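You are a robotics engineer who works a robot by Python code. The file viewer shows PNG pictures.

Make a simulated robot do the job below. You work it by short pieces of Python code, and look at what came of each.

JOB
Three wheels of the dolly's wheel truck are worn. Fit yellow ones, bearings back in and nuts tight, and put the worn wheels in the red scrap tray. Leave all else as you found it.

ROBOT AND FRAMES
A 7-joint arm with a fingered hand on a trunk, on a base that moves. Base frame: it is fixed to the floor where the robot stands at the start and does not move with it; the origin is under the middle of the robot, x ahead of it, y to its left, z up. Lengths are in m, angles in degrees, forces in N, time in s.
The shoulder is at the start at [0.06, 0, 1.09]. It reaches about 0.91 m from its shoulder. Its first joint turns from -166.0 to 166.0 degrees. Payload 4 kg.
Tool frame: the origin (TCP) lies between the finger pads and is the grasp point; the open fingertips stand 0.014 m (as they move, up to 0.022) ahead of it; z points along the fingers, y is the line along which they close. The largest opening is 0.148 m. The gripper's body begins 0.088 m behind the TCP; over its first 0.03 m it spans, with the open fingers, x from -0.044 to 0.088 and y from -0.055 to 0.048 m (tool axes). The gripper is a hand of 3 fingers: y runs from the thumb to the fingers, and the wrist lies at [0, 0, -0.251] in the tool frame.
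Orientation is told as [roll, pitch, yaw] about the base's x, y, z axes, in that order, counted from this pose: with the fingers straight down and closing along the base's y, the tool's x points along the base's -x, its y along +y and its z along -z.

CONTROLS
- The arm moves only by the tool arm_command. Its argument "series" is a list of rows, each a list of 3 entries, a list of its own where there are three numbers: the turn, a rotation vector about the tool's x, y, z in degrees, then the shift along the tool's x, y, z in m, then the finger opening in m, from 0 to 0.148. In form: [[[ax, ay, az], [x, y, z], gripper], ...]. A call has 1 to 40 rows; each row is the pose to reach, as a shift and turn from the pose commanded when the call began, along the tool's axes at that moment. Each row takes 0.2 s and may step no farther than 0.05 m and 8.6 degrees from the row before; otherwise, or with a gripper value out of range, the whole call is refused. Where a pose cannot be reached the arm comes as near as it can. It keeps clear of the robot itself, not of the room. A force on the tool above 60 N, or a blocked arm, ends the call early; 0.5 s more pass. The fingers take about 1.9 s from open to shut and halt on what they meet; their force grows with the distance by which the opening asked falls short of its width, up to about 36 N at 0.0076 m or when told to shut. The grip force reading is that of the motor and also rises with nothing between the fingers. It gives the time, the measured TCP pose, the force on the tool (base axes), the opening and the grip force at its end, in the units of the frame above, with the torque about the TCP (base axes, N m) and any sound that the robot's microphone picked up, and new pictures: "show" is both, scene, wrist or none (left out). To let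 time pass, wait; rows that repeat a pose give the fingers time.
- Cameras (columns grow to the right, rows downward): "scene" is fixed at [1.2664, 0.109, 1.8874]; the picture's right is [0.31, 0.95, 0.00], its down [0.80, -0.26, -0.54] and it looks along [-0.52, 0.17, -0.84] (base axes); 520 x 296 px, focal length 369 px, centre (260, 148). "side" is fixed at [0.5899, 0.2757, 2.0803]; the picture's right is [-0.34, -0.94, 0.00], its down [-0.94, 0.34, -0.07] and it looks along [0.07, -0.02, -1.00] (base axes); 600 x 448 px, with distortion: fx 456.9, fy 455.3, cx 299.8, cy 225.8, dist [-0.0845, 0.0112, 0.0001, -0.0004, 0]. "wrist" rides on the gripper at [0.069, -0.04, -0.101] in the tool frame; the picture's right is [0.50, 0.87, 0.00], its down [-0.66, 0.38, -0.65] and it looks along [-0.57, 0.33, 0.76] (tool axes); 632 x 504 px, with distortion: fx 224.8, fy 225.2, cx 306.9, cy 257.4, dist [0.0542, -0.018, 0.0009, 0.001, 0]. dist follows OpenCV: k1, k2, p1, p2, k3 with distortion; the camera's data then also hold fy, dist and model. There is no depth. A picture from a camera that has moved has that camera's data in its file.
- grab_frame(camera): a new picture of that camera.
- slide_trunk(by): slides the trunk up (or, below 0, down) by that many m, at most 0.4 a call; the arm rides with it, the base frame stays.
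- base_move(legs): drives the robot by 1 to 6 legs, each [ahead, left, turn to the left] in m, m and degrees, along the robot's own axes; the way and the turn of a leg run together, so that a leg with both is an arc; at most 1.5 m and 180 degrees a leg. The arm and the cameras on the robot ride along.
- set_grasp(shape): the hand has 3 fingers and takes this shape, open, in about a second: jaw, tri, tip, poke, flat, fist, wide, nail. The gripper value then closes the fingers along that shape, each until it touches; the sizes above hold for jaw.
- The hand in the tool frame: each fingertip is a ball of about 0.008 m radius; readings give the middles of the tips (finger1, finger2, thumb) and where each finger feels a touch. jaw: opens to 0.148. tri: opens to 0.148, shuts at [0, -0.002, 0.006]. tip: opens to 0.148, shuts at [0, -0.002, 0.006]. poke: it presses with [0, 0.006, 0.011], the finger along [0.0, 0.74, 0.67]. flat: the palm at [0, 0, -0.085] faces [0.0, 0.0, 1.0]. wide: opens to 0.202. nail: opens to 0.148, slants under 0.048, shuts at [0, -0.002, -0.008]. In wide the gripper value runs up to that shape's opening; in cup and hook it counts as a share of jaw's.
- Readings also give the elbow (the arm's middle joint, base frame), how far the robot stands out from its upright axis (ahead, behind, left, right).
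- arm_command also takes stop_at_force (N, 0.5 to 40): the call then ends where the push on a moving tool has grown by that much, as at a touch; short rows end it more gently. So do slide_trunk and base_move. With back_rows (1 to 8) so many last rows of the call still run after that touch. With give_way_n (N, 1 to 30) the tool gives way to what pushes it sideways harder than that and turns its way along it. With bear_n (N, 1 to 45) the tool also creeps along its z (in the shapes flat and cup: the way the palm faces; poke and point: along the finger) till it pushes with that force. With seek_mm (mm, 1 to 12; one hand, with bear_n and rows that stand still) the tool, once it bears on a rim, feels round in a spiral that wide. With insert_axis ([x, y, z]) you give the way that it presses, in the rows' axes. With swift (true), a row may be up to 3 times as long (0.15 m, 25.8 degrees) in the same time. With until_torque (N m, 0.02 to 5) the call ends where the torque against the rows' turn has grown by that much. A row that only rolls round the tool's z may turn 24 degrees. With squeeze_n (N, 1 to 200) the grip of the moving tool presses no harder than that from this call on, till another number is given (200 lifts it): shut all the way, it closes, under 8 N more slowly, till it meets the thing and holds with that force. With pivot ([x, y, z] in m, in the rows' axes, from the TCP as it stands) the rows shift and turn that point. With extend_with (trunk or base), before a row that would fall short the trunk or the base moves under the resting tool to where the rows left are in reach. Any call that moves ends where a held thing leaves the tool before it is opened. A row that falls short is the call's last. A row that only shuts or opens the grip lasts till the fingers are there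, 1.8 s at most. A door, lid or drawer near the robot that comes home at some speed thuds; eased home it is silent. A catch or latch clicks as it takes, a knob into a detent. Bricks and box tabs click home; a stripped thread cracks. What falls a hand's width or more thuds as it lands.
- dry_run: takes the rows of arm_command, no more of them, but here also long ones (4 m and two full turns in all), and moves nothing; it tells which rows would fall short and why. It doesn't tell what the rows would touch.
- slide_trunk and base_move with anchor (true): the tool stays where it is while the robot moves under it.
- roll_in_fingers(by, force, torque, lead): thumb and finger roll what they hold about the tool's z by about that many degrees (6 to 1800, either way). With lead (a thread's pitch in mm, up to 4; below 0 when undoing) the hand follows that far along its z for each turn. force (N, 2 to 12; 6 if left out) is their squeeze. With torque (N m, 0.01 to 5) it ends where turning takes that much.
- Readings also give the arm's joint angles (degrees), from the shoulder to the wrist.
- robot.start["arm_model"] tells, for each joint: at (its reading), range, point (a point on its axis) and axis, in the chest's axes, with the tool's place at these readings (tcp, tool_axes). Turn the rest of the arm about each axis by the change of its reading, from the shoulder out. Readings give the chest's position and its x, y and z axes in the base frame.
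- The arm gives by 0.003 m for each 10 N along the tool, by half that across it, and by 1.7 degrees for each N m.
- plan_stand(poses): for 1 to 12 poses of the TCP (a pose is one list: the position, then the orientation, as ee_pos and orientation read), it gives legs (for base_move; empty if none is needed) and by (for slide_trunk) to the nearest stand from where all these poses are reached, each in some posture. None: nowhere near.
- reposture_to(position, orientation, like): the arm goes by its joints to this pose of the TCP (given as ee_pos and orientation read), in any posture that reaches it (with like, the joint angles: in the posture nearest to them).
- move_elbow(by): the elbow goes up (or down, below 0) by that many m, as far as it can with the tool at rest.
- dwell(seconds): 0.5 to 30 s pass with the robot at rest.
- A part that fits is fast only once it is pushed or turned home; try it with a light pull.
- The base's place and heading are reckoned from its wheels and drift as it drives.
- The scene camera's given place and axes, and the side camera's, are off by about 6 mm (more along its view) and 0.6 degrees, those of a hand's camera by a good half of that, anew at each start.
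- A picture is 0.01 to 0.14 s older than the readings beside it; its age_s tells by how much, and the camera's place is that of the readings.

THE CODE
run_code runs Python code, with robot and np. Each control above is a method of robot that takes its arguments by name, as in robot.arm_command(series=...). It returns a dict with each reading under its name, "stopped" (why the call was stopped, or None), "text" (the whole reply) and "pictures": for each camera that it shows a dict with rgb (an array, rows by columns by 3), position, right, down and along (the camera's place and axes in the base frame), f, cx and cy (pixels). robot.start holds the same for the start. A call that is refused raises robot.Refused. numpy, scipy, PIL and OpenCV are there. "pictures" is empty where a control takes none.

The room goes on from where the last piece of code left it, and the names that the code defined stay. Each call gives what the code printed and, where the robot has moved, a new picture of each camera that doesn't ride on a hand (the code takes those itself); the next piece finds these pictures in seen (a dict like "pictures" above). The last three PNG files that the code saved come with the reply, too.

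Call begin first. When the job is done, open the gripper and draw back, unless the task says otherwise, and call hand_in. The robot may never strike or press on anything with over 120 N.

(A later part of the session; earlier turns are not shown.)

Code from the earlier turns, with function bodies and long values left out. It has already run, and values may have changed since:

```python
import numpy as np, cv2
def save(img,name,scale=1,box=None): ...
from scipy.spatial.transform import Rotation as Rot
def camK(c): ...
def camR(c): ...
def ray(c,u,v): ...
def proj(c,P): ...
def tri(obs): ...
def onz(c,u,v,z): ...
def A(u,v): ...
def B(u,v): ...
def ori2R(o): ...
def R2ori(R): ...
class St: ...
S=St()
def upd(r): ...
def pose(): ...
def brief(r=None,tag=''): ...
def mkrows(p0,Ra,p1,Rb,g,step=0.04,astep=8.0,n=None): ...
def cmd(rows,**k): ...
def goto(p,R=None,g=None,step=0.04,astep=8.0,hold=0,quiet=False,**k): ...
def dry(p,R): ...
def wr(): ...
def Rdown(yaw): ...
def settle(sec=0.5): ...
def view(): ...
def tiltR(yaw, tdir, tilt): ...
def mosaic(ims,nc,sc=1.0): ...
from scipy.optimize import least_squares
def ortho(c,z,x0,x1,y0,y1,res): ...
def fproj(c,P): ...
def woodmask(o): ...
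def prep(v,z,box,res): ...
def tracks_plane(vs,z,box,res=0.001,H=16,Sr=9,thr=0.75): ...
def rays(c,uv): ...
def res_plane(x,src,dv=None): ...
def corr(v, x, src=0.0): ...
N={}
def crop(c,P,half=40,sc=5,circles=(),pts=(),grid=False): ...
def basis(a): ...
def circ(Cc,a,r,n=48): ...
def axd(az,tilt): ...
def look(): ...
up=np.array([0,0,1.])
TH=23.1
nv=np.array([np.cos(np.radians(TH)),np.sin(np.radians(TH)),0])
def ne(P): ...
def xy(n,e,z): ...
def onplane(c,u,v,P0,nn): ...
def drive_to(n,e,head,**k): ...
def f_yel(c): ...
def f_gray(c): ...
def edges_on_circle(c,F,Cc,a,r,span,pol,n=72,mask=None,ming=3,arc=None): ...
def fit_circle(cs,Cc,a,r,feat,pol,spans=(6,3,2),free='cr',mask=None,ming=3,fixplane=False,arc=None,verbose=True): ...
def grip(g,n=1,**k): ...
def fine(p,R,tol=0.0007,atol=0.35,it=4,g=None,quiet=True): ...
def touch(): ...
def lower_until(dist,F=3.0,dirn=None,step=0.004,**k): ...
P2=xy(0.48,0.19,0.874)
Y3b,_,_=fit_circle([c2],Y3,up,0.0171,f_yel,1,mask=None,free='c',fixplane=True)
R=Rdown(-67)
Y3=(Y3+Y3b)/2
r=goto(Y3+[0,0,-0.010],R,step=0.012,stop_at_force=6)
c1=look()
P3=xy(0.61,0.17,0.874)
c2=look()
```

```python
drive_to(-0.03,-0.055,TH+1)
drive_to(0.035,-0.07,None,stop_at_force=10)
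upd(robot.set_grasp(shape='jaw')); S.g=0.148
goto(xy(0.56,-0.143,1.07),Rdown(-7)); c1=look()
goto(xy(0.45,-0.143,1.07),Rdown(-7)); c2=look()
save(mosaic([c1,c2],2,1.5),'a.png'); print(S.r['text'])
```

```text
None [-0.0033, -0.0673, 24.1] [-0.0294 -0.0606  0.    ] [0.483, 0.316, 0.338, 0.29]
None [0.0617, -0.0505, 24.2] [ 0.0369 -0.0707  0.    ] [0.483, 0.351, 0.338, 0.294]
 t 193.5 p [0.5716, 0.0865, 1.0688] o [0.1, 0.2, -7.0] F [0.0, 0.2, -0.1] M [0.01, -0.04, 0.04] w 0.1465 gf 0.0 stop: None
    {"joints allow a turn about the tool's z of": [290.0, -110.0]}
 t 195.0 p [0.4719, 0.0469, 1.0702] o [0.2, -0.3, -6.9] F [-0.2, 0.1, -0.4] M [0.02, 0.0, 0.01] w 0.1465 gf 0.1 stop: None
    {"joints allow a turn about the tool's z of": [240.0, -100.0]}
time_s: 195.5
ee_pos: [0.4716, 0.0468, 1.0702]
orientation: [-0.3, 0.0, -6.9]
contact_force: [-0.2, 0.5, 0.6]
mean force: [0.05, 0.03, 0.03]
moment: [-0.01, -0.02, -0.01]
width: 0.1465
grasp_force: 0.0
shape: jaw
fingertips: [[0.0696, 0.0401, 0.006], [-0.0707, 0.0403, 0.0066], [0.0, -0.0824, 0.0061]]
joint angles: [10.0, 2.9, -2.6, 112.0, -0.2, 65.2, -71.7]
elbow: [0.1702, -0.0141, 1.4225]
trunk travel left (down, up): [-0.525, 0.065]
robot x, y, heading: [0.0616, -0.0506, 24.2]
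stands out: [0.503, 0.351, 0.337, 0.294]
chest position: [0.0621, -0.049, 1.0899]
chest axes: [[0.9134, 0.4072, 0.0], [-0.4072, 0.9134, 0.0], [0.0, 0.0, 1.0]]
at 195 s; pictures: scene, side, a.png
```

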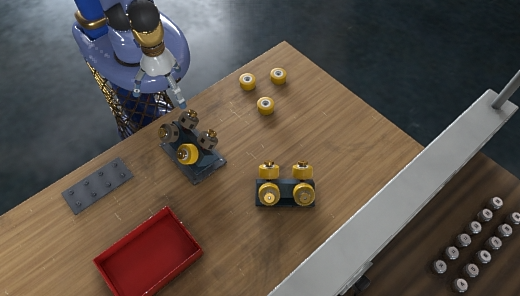

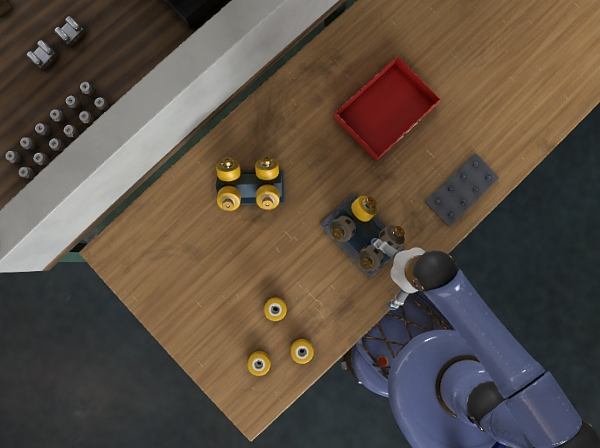

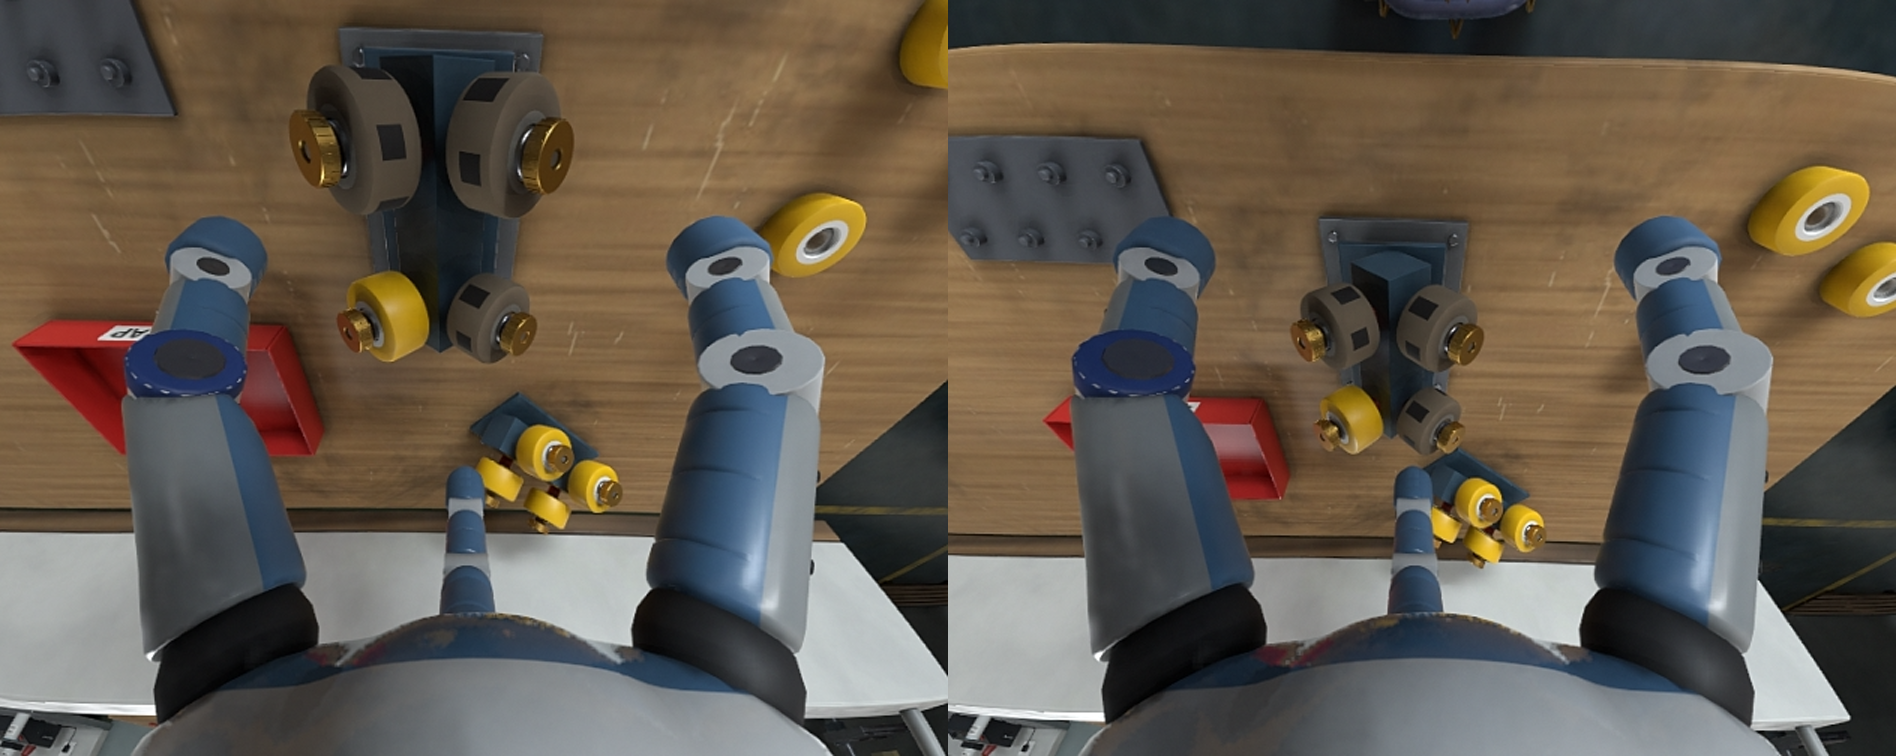

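```python
for k,a,b in [('NR',(203,99),(236,229)),('NL',(371,105),(346,231)),('FR',(233,221),(250,291)),('FL',(346,224),(337,292))]:
    N[k],e=tri([(c1,*a),(c2,*b)]); print(k,N[k],ne(N[k]),e)
Lg=(N['FL']-N['NL']+N['FR']-N['NR'])/2; TH=float(np.degrees(np.arctan2(Lg[1],Lg[0]))); print(TH)
nv=np.array([np.cos(np.radians(TH)),np.sin(np.radians(TH)),0]);ev=np.array([-nv[1],nv[0],0])
AX={k:axd(TH+(90 if k[1]=='L' else -90),45) for k in N}
def Rax(a,roll=0):
    # tool z = -a ; roll 0: camera on the robot's side ; roll>0 = anticlockwise seen from the hand
    a=np.array(a,float)/np.linalg.norm(a); ax=np.cross(up,a); sn=np.linalg.norm(ax)
    Rt=np.eye(3) if sn<1e-9 else Rot.from_rotvec(ax/sn*np.arctan2(sn,a[2])).as_matrix()
    return Rt@Rdown(TH-30+roll)
grip(0.11)
AV={}
def survey(k,rolls=(-70,0,70),h=0.03):
    out=[]
    for ro in rolls:
        r=goto(N[k]+AX[k]*h,Rax(AX[k],ro),quiet=True,stop_at_force=None) if False else goto(N[k]+AX[k]*h,Rax(AX[k],ro),quiet=True)
        out.append(look()); print(k,ro,np.round(pose()[0]-(N[k]+AX[k]*h),4),r['joint angles'],r["joints allow a turn about the tool's z of"] if "joints allow a turn about the tool's z of" in r else None)
    return out
goto(N['NL']+AX['NL']*0.09,Rax(AX['NL']),quiet=True)
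AV['NL']=survey('NL',(0,-70,70,140))
save(mosaic(AV['NL'],2,1.4),'a.png')
```

```text
NR [ 0.5463 -0.0042  0.9783] [ 0.5008 -0.2182  0.9783] [0.0002, 0.0002]
NL [0.5043 0.1039 0.9766] [ 0.5046 -0.1023  0.9766] [0.0016, 0.0016]
FR [0.6383 0.0324 0.9765] [ 0.5998 -0.2207  0.9765] [0.0, 0.0]
FL [0.5995 0.1414 0.9717] [ 0.6069 -0.1052  0.9717] [0.0008, 0.0008]
21.584678212450868
NL 0 [-0.0007  0.0012 -0.0018] [-16.2, 27.4, 5.6, 106.7, -44.5, 74.6, -12.3] [280.0, -170.0]
NL -70 [ 0.0012 -0.001  -0.0006] [-25.1, 27.2, -5.5, 107.0, -41.2, 71.5, 55.0] [210.0, -240.0]
NL 70 [-0.0009 -0.0012  0.0003] [-8.9, 27.5, 14.7, 106.9, -47.6, 77.2, -79.9] [350.0, -100.0]
NL 140 [ 0.0004 -0.0001  0.0006] [-1.4, 29.0, 24.2, 106.6, -51.0, 80.1, -147.6] [360.0, -30.0]
at 209 s; pictures: scene, side, a.png
```

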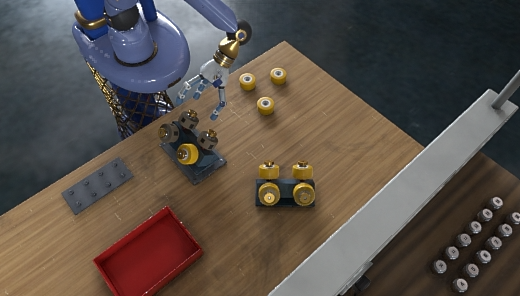

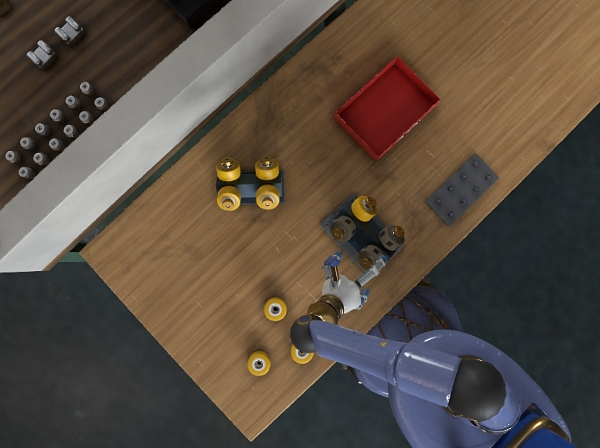

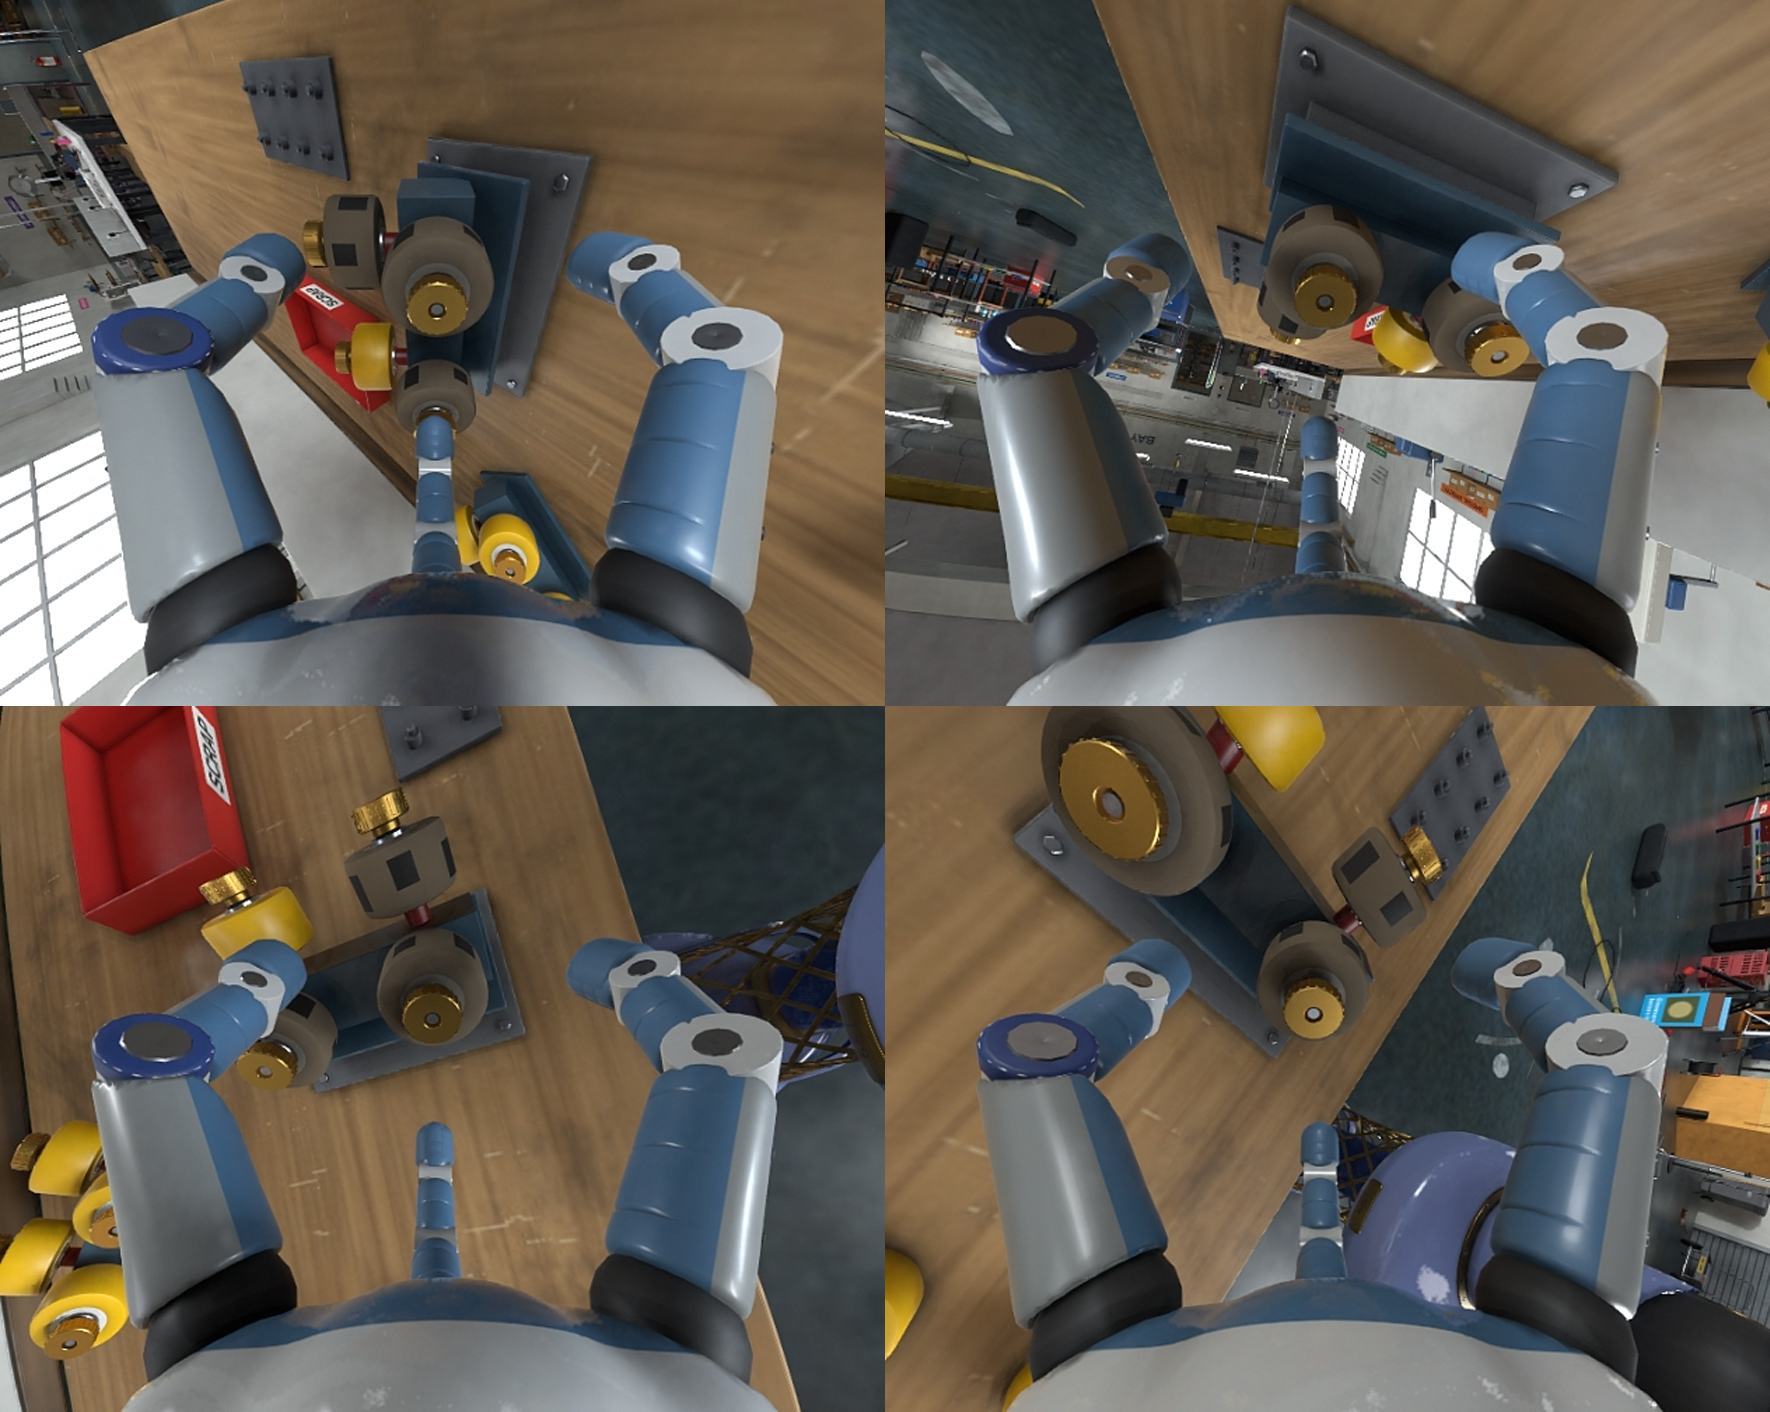

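```python
goto(N['NL']+AX['NL']*0.05,Rax(AX['NL'],70),quiet=True)
goto(N['FL']+AX['FL']*0.05,Rax(AX['FL'],70),quiet=True)
AV['FL']=survey('FL',(70,140,0,-70))
goto(N['FL']+AX['FL']*0.07,Rax(AX['FL'],0),quiet=True)
TOP=(N['NL']+N['NR'])/2+[0,0,0.12]
goto(TOP,Rax(up,0),quiet=True)
goto(N['NR']+AX['NR']*0.07,Rax(AX['NR'],0),quiet=True)
AV['NR']=survey('NR',(0,70,-70,-140))
save(mosaic(AV['FL']+AV['NR'],4,0.75),'a.png')
```

```text
FL 70 [-0.0008  0.0006 -0.0014] [-8.6, 41.6, 12.0, 82.8, -49.8, 81.7, -89.7] [330.0, -90.0]
FL 140 [0.0002 0.0001 0.0014] [-1.5, 43.6, 23.5, 81.7, -56.1, 87.2, -156.9] [360.0, -20.0]
FL 0 [ 0.0001 -0.0002 -0.0007] [-15.7, 41.3, 1.0, 82.1, -43.4, 78.7, -23.3] [260.0, -160.0]
FL -70 [-0.0002  0.0015  0.0008] [-23.2, 41.4, -10.0, 82.6, -37.7, 75.4, 43.5] [190.0, -230.0]
NR 0 [-0.0018 -0.0013 -0.0012] [45.4, 39.2, 4.9, 85.0, 30.3, 87.7, -108.5] [300.0, -130.0]
NR 70 [0.0008 0.0001 0.0002] [55.8, 40.8, 20.6, 84.7, 23.0, 84.5, -172.5] [360.0, -60.0]
NR -70 [-0.0003 -0.0011  0.0019] [37.4, 39.2, -6.9, 84.9, 36.2, 90.6, -42.6] [230.0, -200.0]
NR -140 [ 0.0004  0.     -0.0014] [27.9, 41.0, -21.3, 85.1, 43.0, 94.4, 22.1] [160.0, -270.0]
at 240 s; pictures: scene, side, a.png
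```

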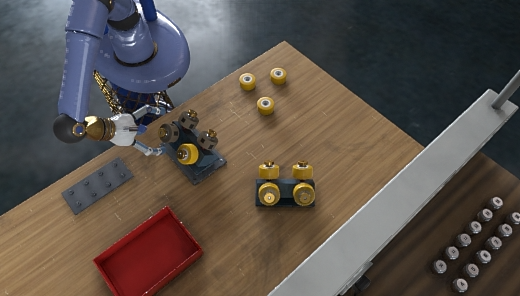

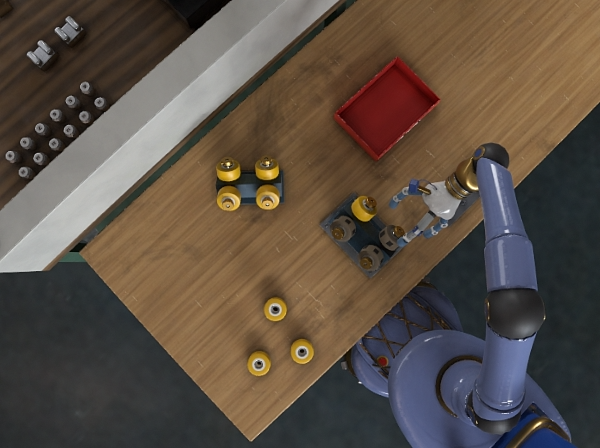

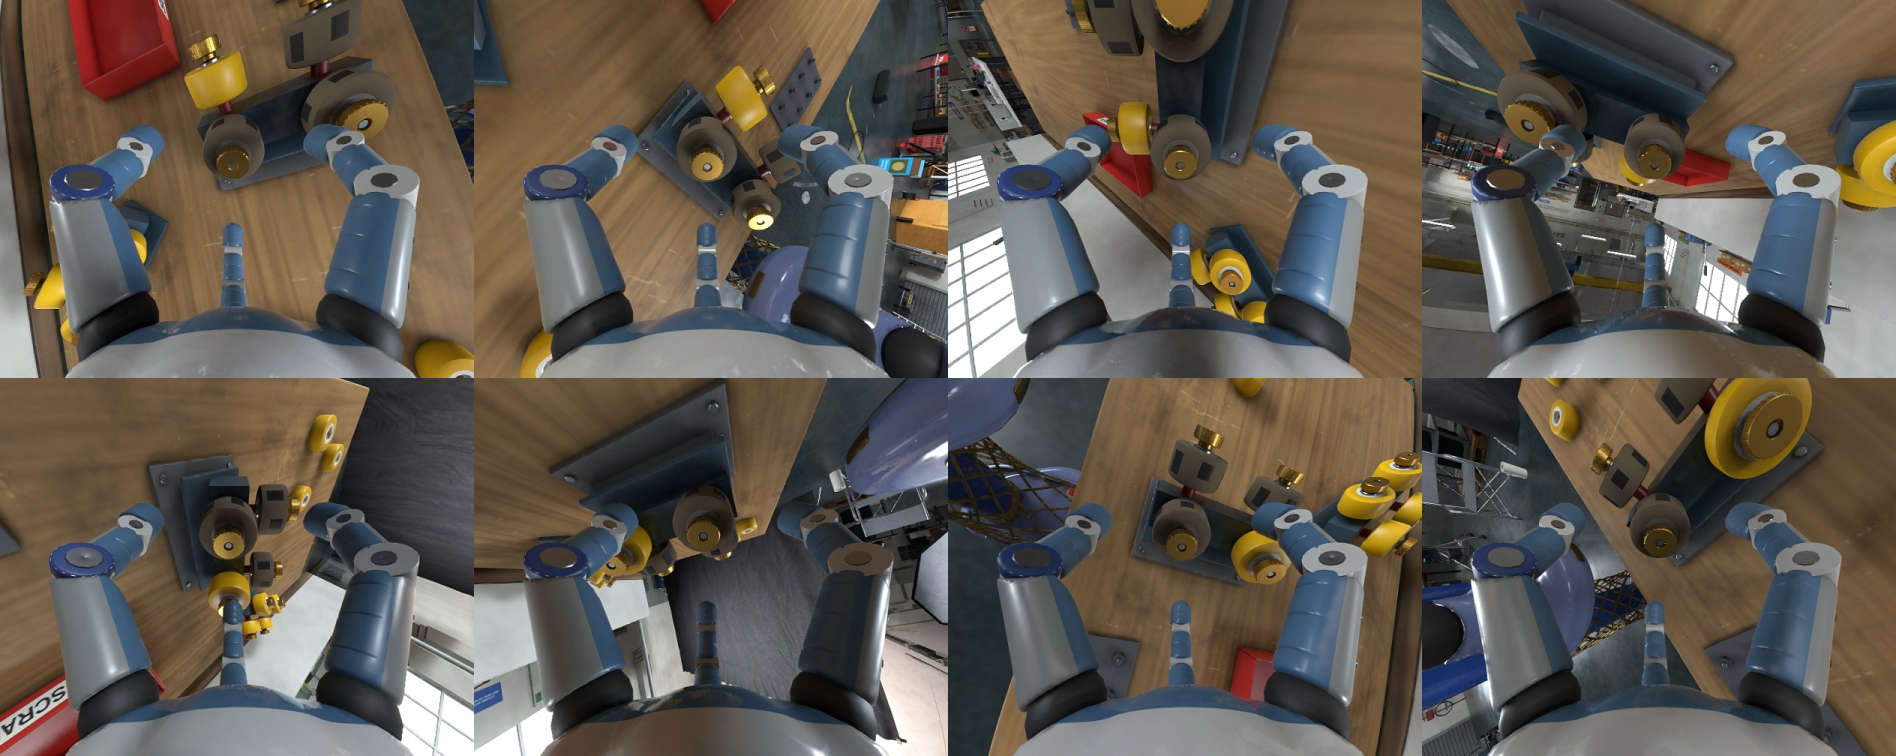

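```python
def farside(c,Cc,lim=-0.1):
    v=np.array(c['position'])-Cc
    return v
def fit_far(cs,Cc,a,r,feat,pol,lim=0.0,**k):
    # only the arc that is a silhouette (away from the camera)
    Cc=np.array(Cc,float);a=np.array(a,float);Fs=[feat(c) for c in cs];free=k.get('free','cr')
    for sp in k.get('spans',(6,3,2)):
        E=[]
        for c,F in zip(cs,Fs):
            v=np.array(c['position'])-Cc;v-=a*(v@a);v/=np.linalg.norm(v)
            E.append(edges_on_circle(c,F,Cc,a,r,sp,pol,arc=lambda U:U@v<lim,mask=k.get('mask'),ming=k.get('ming',3)))
        b,d=basis(a)
        def un(x):
            Rr=Rot.from_rotvec((b*x[4]+d*x[5])*(50 if 'a' in free else 0)).as_matrix()
            return Cc+b*x[0]+d*x[1]+a*x[2]*(0 if k.get('fixplane') else 1),Rr,r+(x[3] if 'r' in free else 0)
        def f(x):
            C2,Rr,r2=un(x);o=[]
            for c,e in zip(cs,E):
                if not e: continue
                U=np.array([k[0] for k in e])@Rr.T;q=np.array([k[1] for k in e]);nn=np.array([k[2] for k in e])
                o.append(((fproj(c,C2+r2*U)[0]-q)*nn).sum(1))
            return np.r_[np.concatenate(o),x*10]
        o=least_squares(f,np.zeros(6),loss='cauchy',f_scale=0.5,x_scale=0.001)
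        Cc,Rr,r=un(o.x);a=Rr@a
    print('far-arc',Cc,'axis',a,'r %.4f'%r,'n',[len(e) for e in E],'med px %.2f'%np.median(np.abs(o.fun)))
    return Cc,a,r
ims=[]
for k in('NL','FL','NR'):
    Cc,a,r=fit_far(AV[k],N[k],AX[k],0.015,f_yel,-1,lim=0.2)
    N[k]=Cc; print(k,ne(Cc))
    ims+=[crop(c,Cc-0.012*a,45,5,[(Cc,a,r),(Cc,a,0.004),(Cc-0.010*a,a,r,(255,0,0)),(Cc-0.018*a,a,0.0171,(0,255,255))]) for c in AV[k]]
save(mosaic(ims,4),'a.png')
```

```text
far-arc [0.5055 0.1052 0.9729] axis [-0.2601  0.6575  0.7071] r 0.0149 n [40, 40, 41, 41] med px 0.36
NL [ 0.5087 -0.0881  0.9729]
far-arc [0.5979 0.1422 0.9726] axis [-0.2601  0.6575  0.7071] r 0.0149 n [40, 40, 40, 41] med px 0.32
FL [ 0.6083 -0.0877  0.9726]
far-arc [ 0.5493 -0.0048  0.9723] axis [ 0.2601 -0.6575  0.7071] r 0.0150 n [41, 41, 40, 41] med px 0.30
NR [ 0.509  -0.2066  0.9723]
at 240 s; pictures: a.png
```

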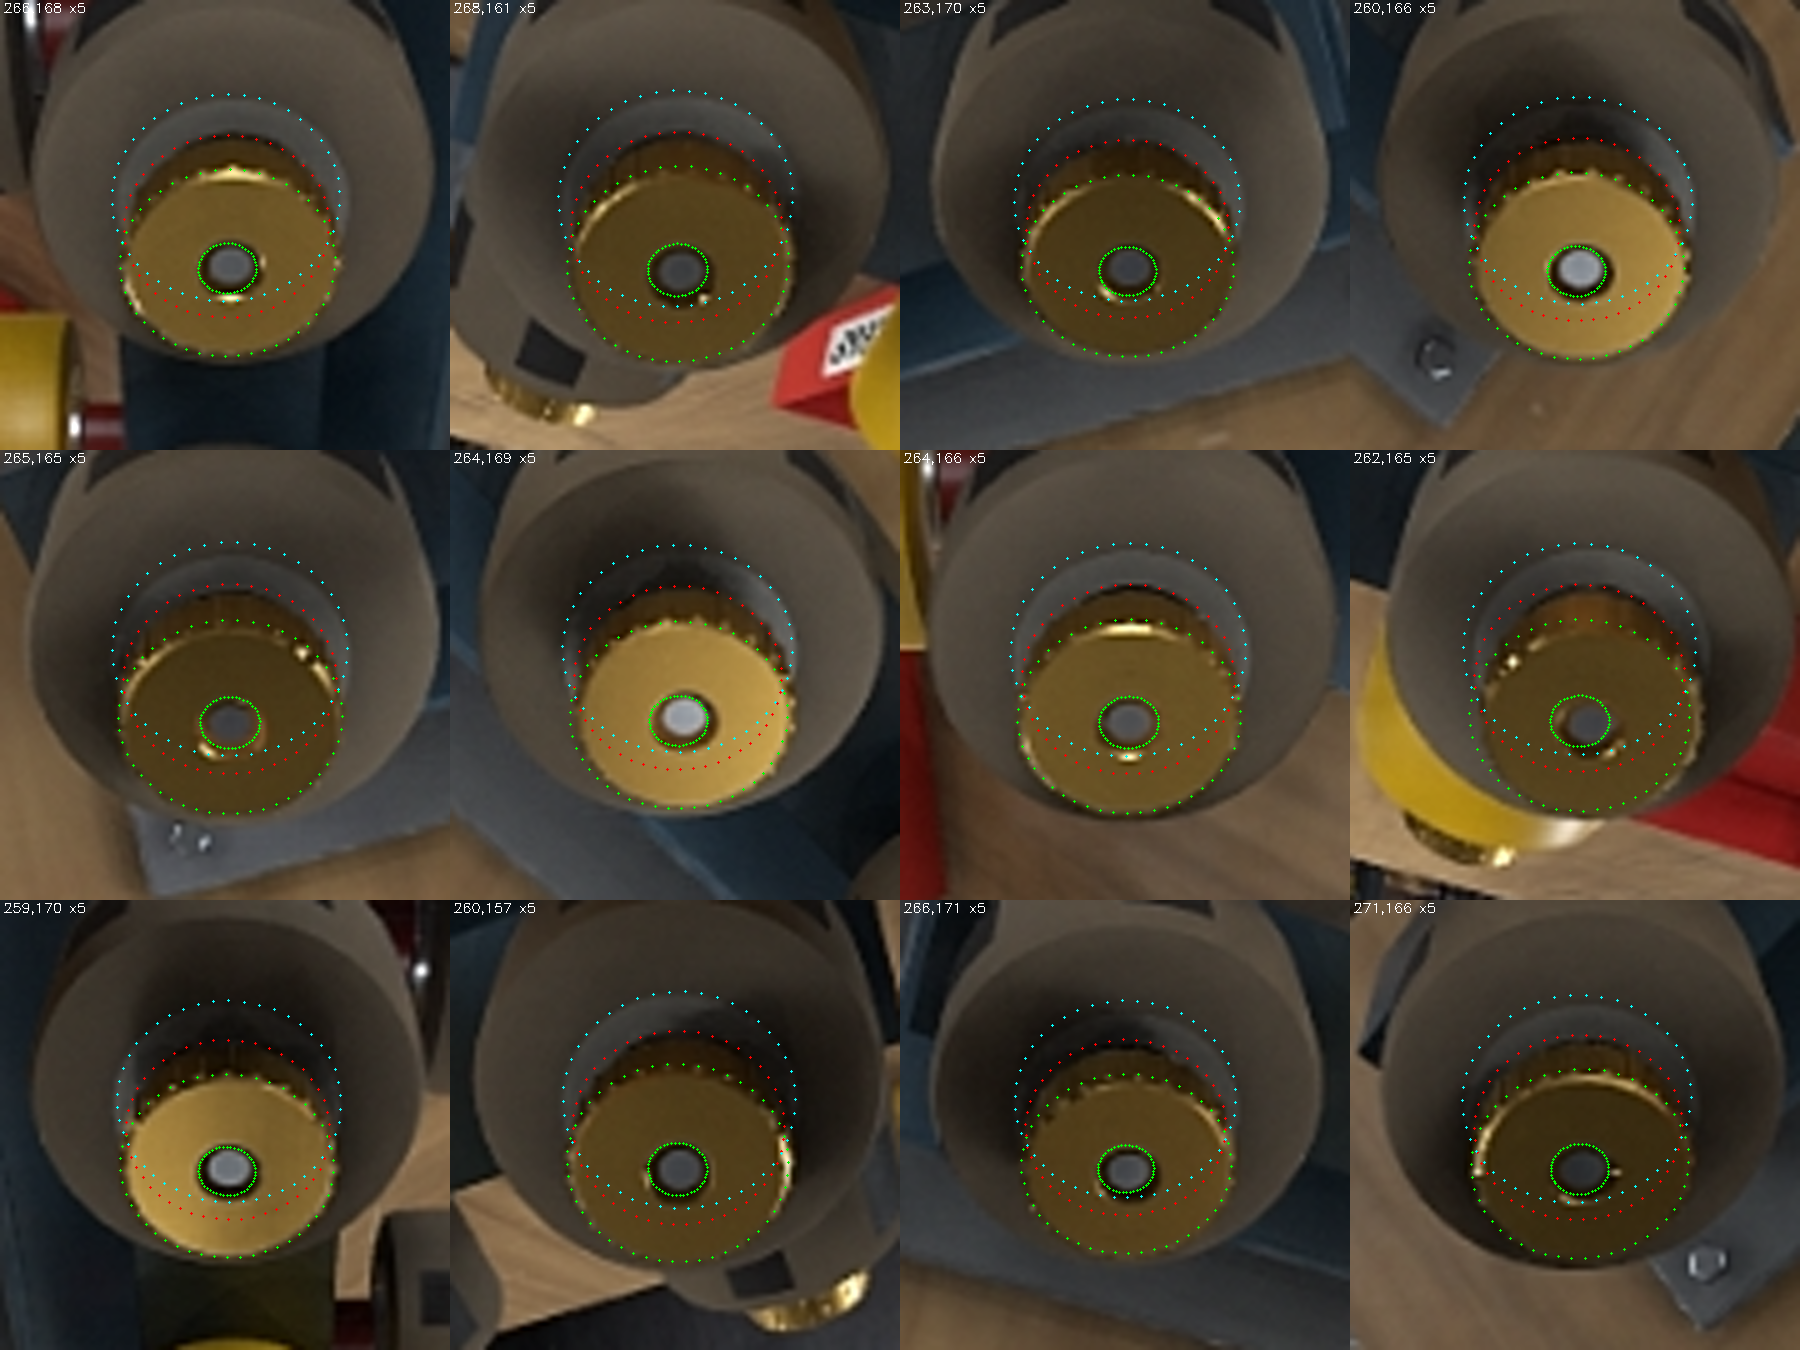

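```python
TH=21.75
nv=np.array([np.cos(np.radians(TH)),np.sin(np.radians(TH)),0]);ev=np.array([-nv[1],nv[0],0])
AX={k:axd(TH+(90 if k[1]=='L' else -90),45) for k in N}
N['FR']=N['NR']+N['FL']-N['NL']
def profile(c,P,a,top=0.012,bot=-0.08,half=0.036,res=0.00012):
    v=np.array(c['position'])-P; el=v@a; v=v-a*el; b=np.cross(a,v);b/=np.linalg.norm(b)
    ss=np.arange(top,bot,-res);tt=np.arange(-half,half,res)
    T,Sx=np.meshgrid(tt,ss);Q=P+Sx.reshape(-1,1)*a+T.reshape(-1,1)*b
    uv=fproj(c,Q)[0]
    im=cv2.remap(np.asarray(c['rgb'],np.uint8),uv[:,0].reshape(T.shape).astype(np.float32),uv[:,1].reshape(T.shape).astype(np.float32),cv2.INTER_CUBIC)
    im=(255*(im/255.)**0.7).astype(np.uint8)
    for m in range(int(np.ceil(bot*1000/5))*5,int(top*1000)+1,5):
        y=int((top-m/1000)/res); cv2.line(im,(0,y),(14,y),(0,255,0),1); cv2.putText(im,str(m),(16,y+4),0,0.4,(0,255,0),1)
        cv2.circle(im,(int(half/res),y),1,(0,255,0),-1)
    for m in range(-int(half*1000/5)*5,int(half*1000)+1,5):
        x=int((m/1000+half)/res); cv2.line(im,(x,0),(x,10),(0,255,0),1)
    cv2.putText(im,'cam at s=%.0f, d=%.0f'%(el*1000,np.linalg.norm(v)*1000),(60,25),0,0.5,(255,255,255),1)
    return im
ims=[profile(AV['NL'][0],N['NR'],AX['NR']),profile(AV['NL'][2],N['NR'],AX['NR']),profile(AV['FL'][0],N['FR'],AX['FR']),
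     profile(AV['NR'][0],N['NL'],AX['NL']),profile(AV['NR'][2],N['NL'],AX['NL']),profile(AV['FL'][2],N['FR'],AX['FR'])]
save(mosaic(ims,3),'a.png')
```

```text
at 240 s; pictures: a.png
```

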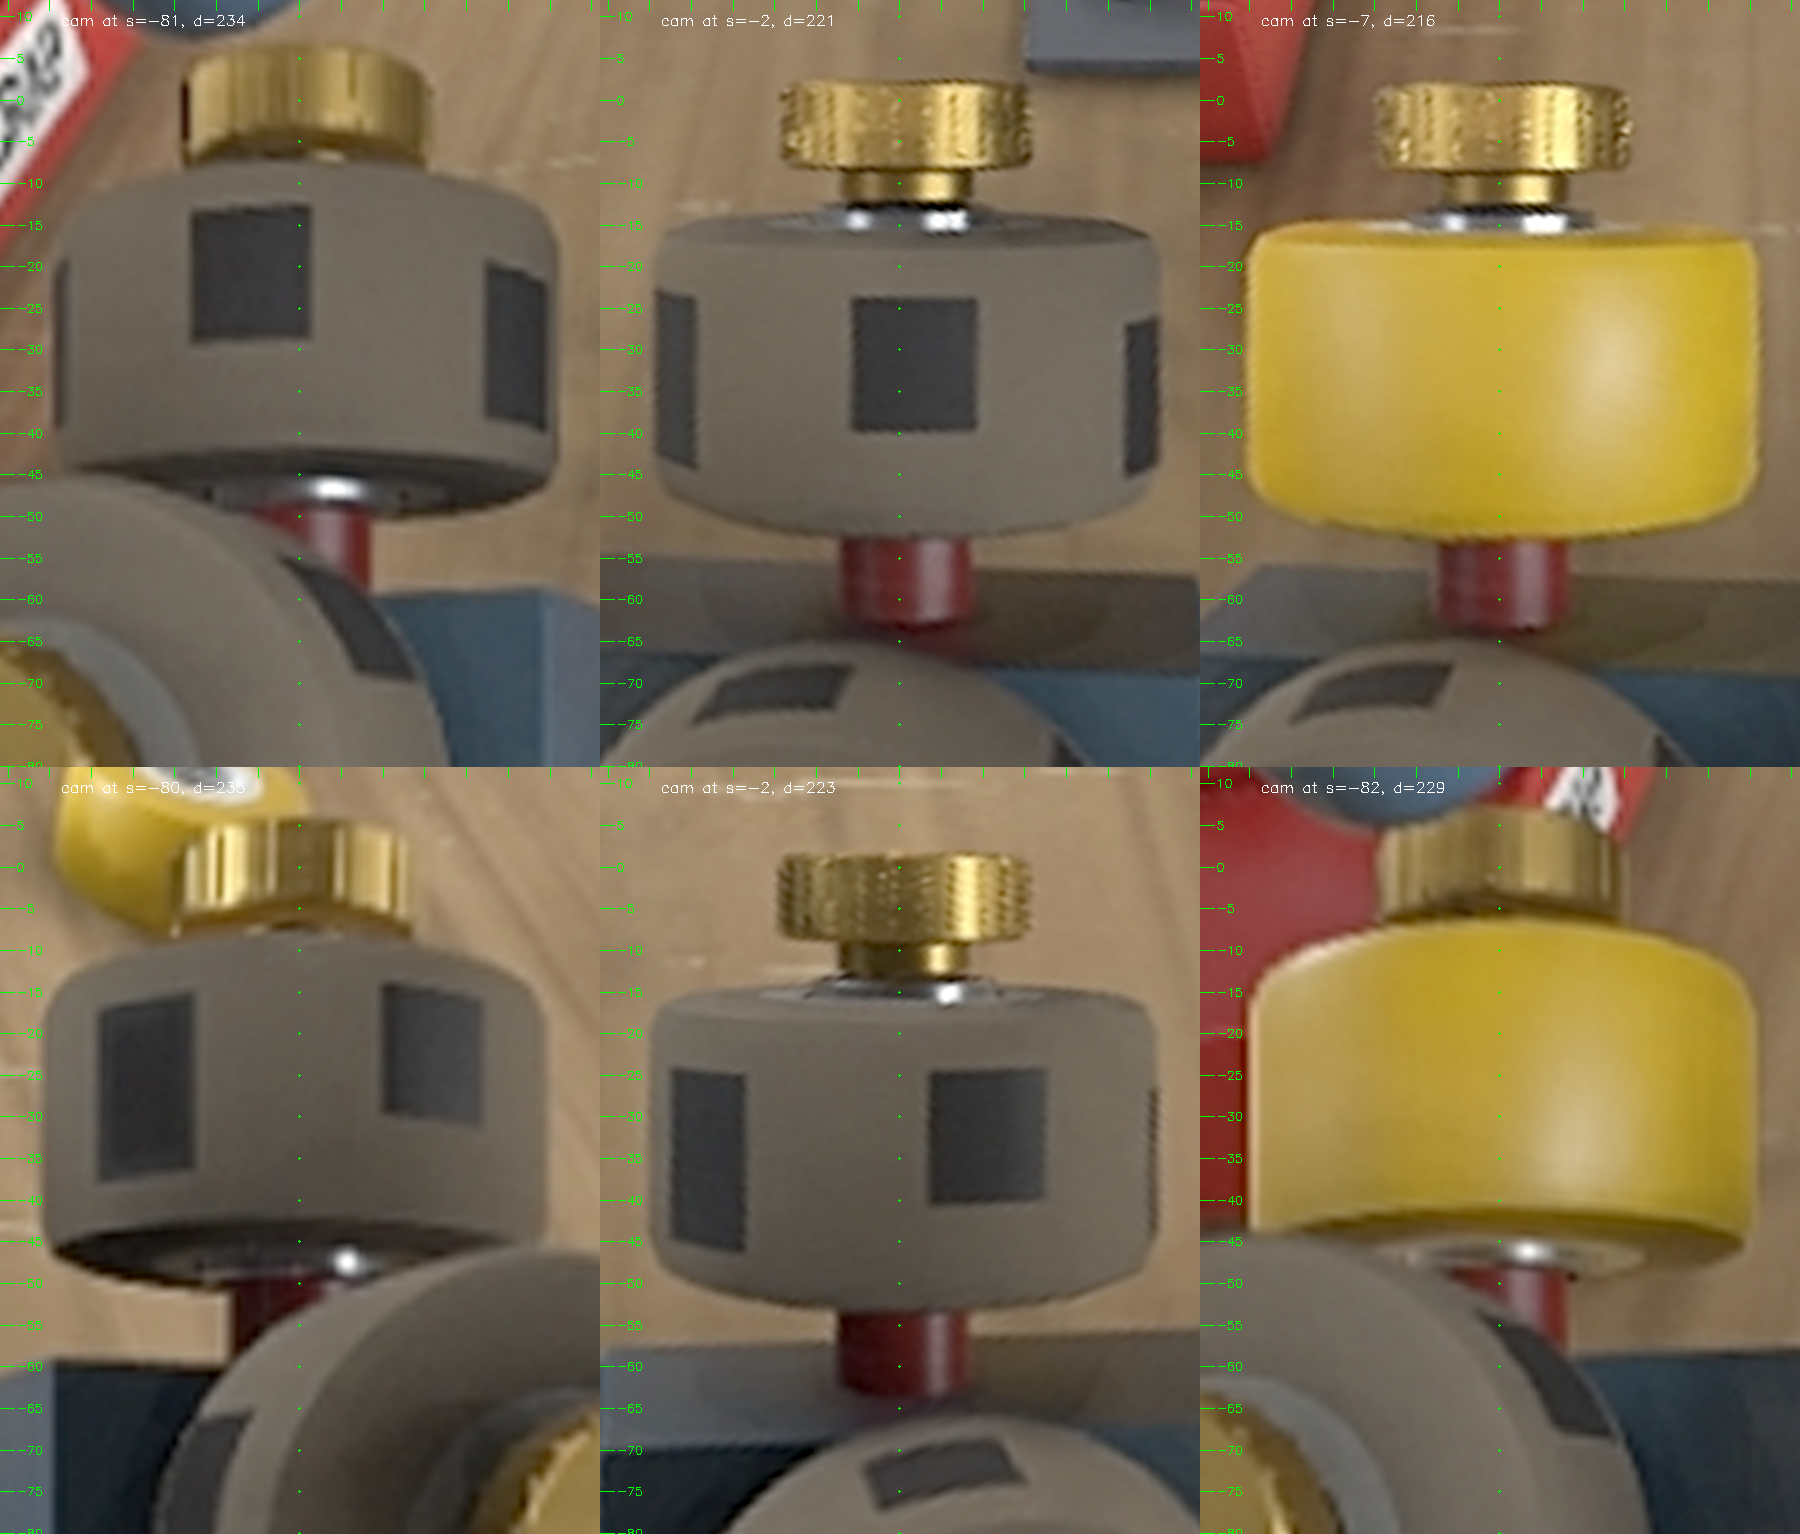

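```python
goto(N['NR']+AX['NR']*0.07,Rax(AX['NR'],-70),quiet=True)
PV=[]
for p,ro in [(xy(0.47,-0.42,0.96),0),(xy(0.46,-0.42,0.91),0),(xy(0.46,-0.42,0.91),-80),(xy(0.46,-0.42,0.91),-160),(xy(0.46,-0.42,0.91),70)]:
    goto(p,Rax(up,ro),quiet=True); PV.append(look()); print(S.r['joint angles'])
ims=[ortho(c,0.865,0.50,0.68,-0.36,-0.10,0.0004)[0] for c in PV[1:]]
save(mosaic(ims,4),'a.png'); save(mosaic(PV[1:],2),'b.png')
```

```text
[42.6, 33.7, -4.6, 87.7, 2.6, 58.7, -105.6]
[44.0, 37.4, -3.9, 92.1, 3.3, 50.7, -107.0]
[30.2, 39.1, -23.5, 91.8, 18.5, 52.9, -38.1]
[18.1, 44.3, -41.9, 92.1, 34.0, 56.9, 31.2]
[5.6, 57.3, -66.3, 92.7, 55.6, 68.4, 148.0]
at 257 s; pictures: scene, side, a.png, b.png
```

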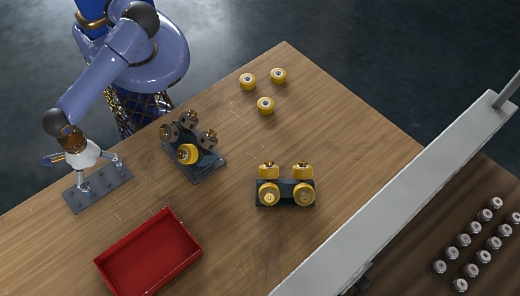

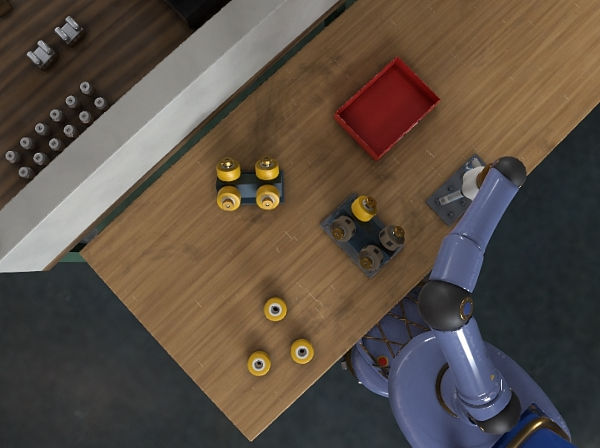

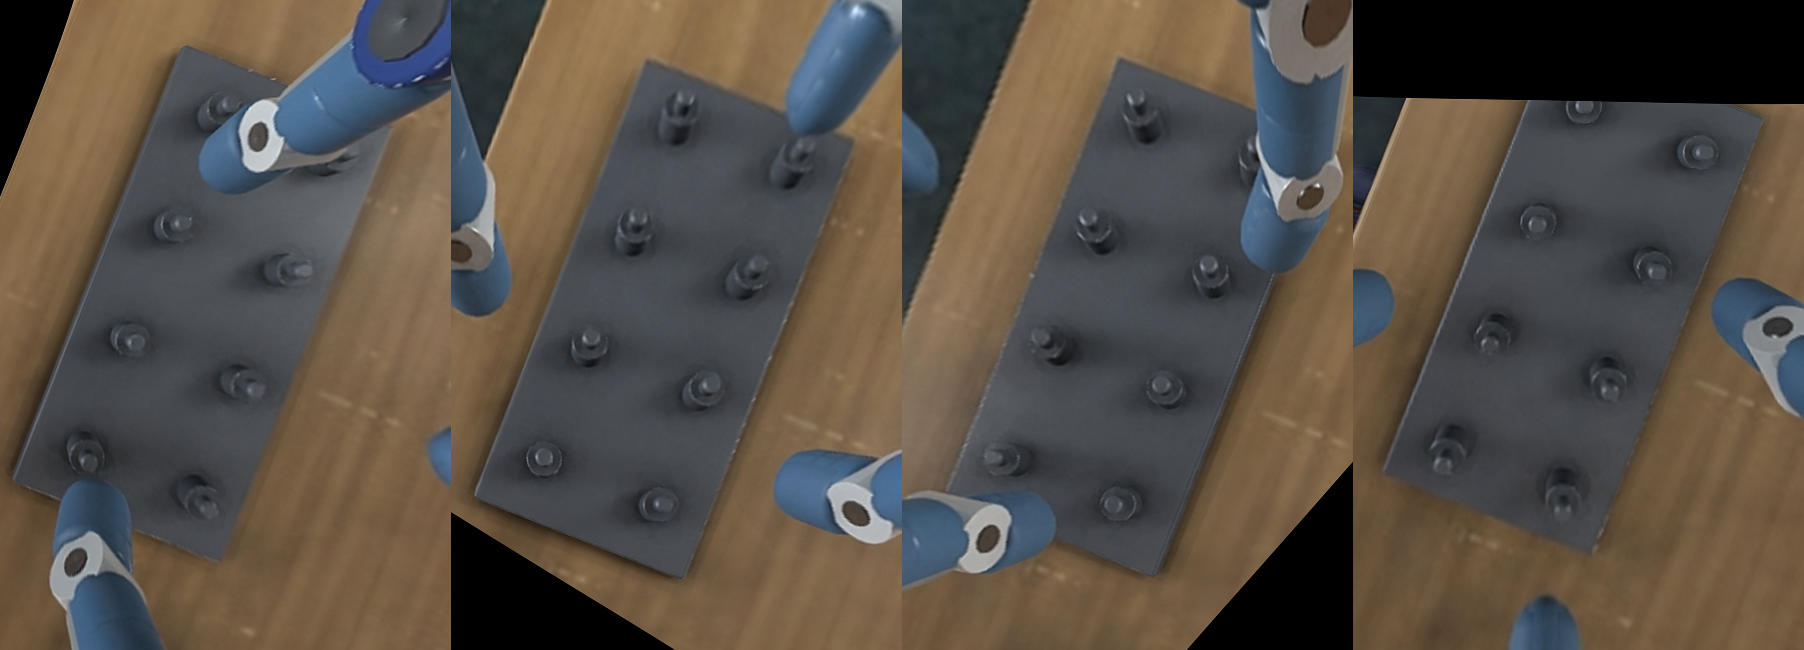

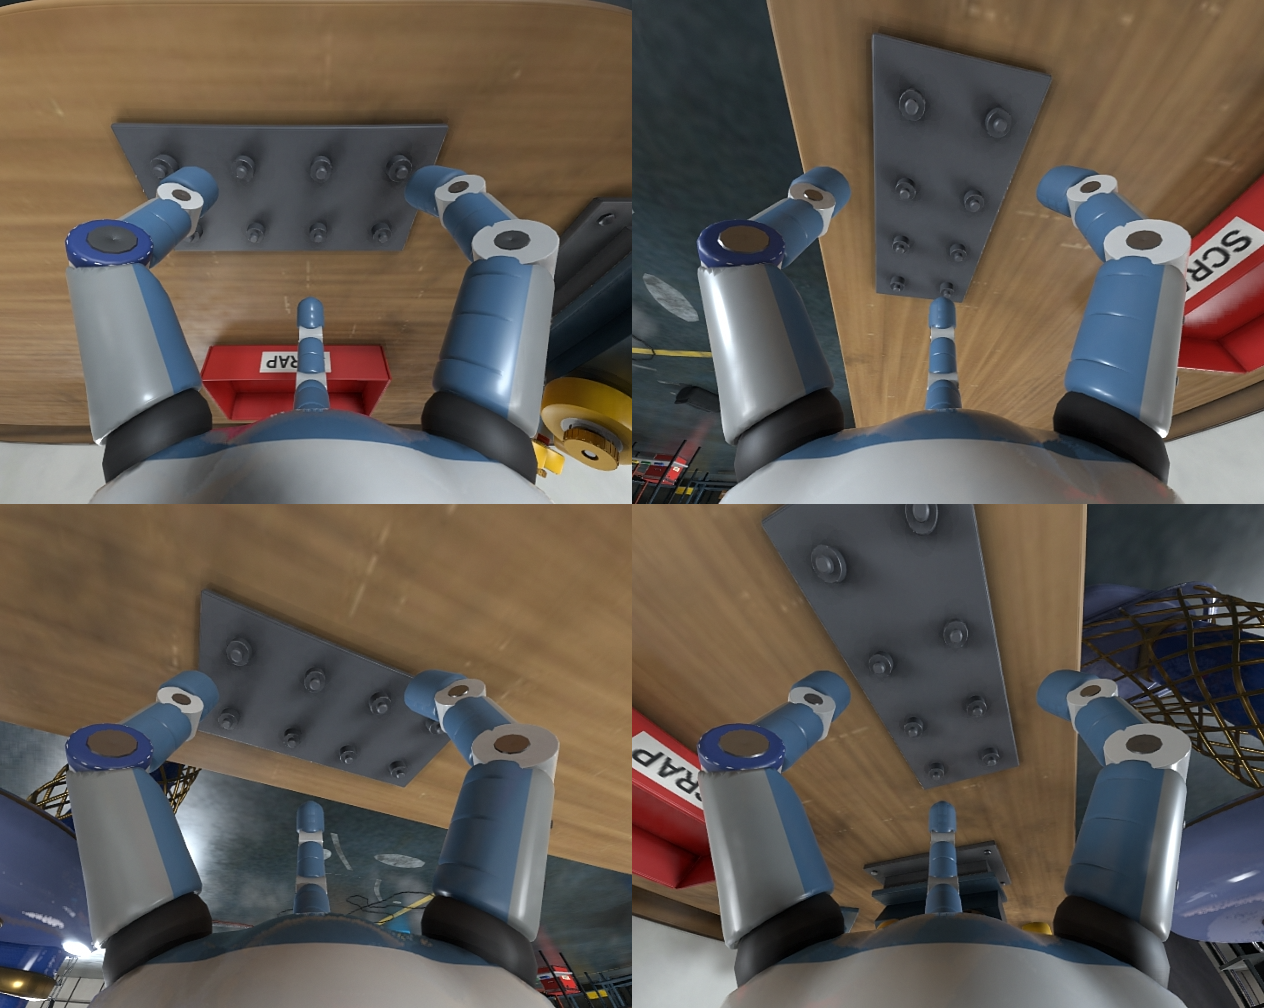

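```python
pk={'A1':[(88,459),(93,457),(90,456),(89,462)],'A2':[(135,342),(140,339),(139,337),(136,343)],'A3':[(182,224),(185,219),(185,217),(184,223)],
'B1':[(208,505),(212,503),(214,502),(208,510)],'B2':[(255,388),(260,383),(259,383),(257,391)],'B3':[(301,271),(306,265),(306,264),(304,271)]}
PG={}
for k,l in pk.items():
    PG[k],e=tri([(c,*fproj(c,[0.5+u*0.0004,-0.36+v*0.0004,0.865])[0][0]) for c,(u,v) in zip(PV[1:],l)]); print(k,PG[k],ne(PG[k]),e)
ims=[profile(c,PG['A2'],up,0.01,-0.025,0.016,0.00008) for c in PV[1:]]
save(mosaic(ims,4),'a.png')
goto(xy(0.46,-0.42,0.97),Rax(up,70),quiet=True)
for ro in(-170,-80,0): goto(xy(0.46,-0.42,0.98),Rax(up,ro),quiet=True); print(S.r['joint angles'],S.r['elbow'])
```

```text
A1 [ 0.5362 -0.177   0.8661] [ 0.4325 -0.3631  0.8661] [0.0012, 0.001, 0.0007, 0.0007]
A2 [ 0.5551 -0.2239  0.8658] [ 0.4326 -0.4136  0.8658] [0.0014, 0.0008, 0.0014, 0.0007]
A3 [ 0.5737 -0.2713  0.8659] [ 0.4323 -0.4646  0.8659] [0.0015, 0.0003, 0.0014, 0.0003]
B1 [ 0.5841 -0.1584  0.8657] [ 0.4838 -0.3636  0.8657] [0.0011, 0.0006, 0.0018, 0.0015]
B2 [ 0.6028 -0.2056  0.8665] [ 0.4837 -0.4143  0.8665] [0.0016, 0.0007, 0.0014, 0.0009]
B3 [ 0.6214 -0.2525  0.8661] [ 0.4836 -0.4648  0.8661] [0.0018, 0.0006, 0.0016, 0.0005]
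[15.4, 39.7, -47.2, 87.7, 30.5, 66.3, 43.7] [0.3503, -0.0153, 1.3339]
[27.4, 33.8, -28.0, 88.6, 17.4, 61.8, -36.9] [0.3287, -0.0536, 1.3525]
[40.1, 31.9, -9.3, 87.8, 5.7, 60.8, -108.8] [0.3161, -0.0882, 1.3567]
at 267 s; pictures: scene, side, a.png
```

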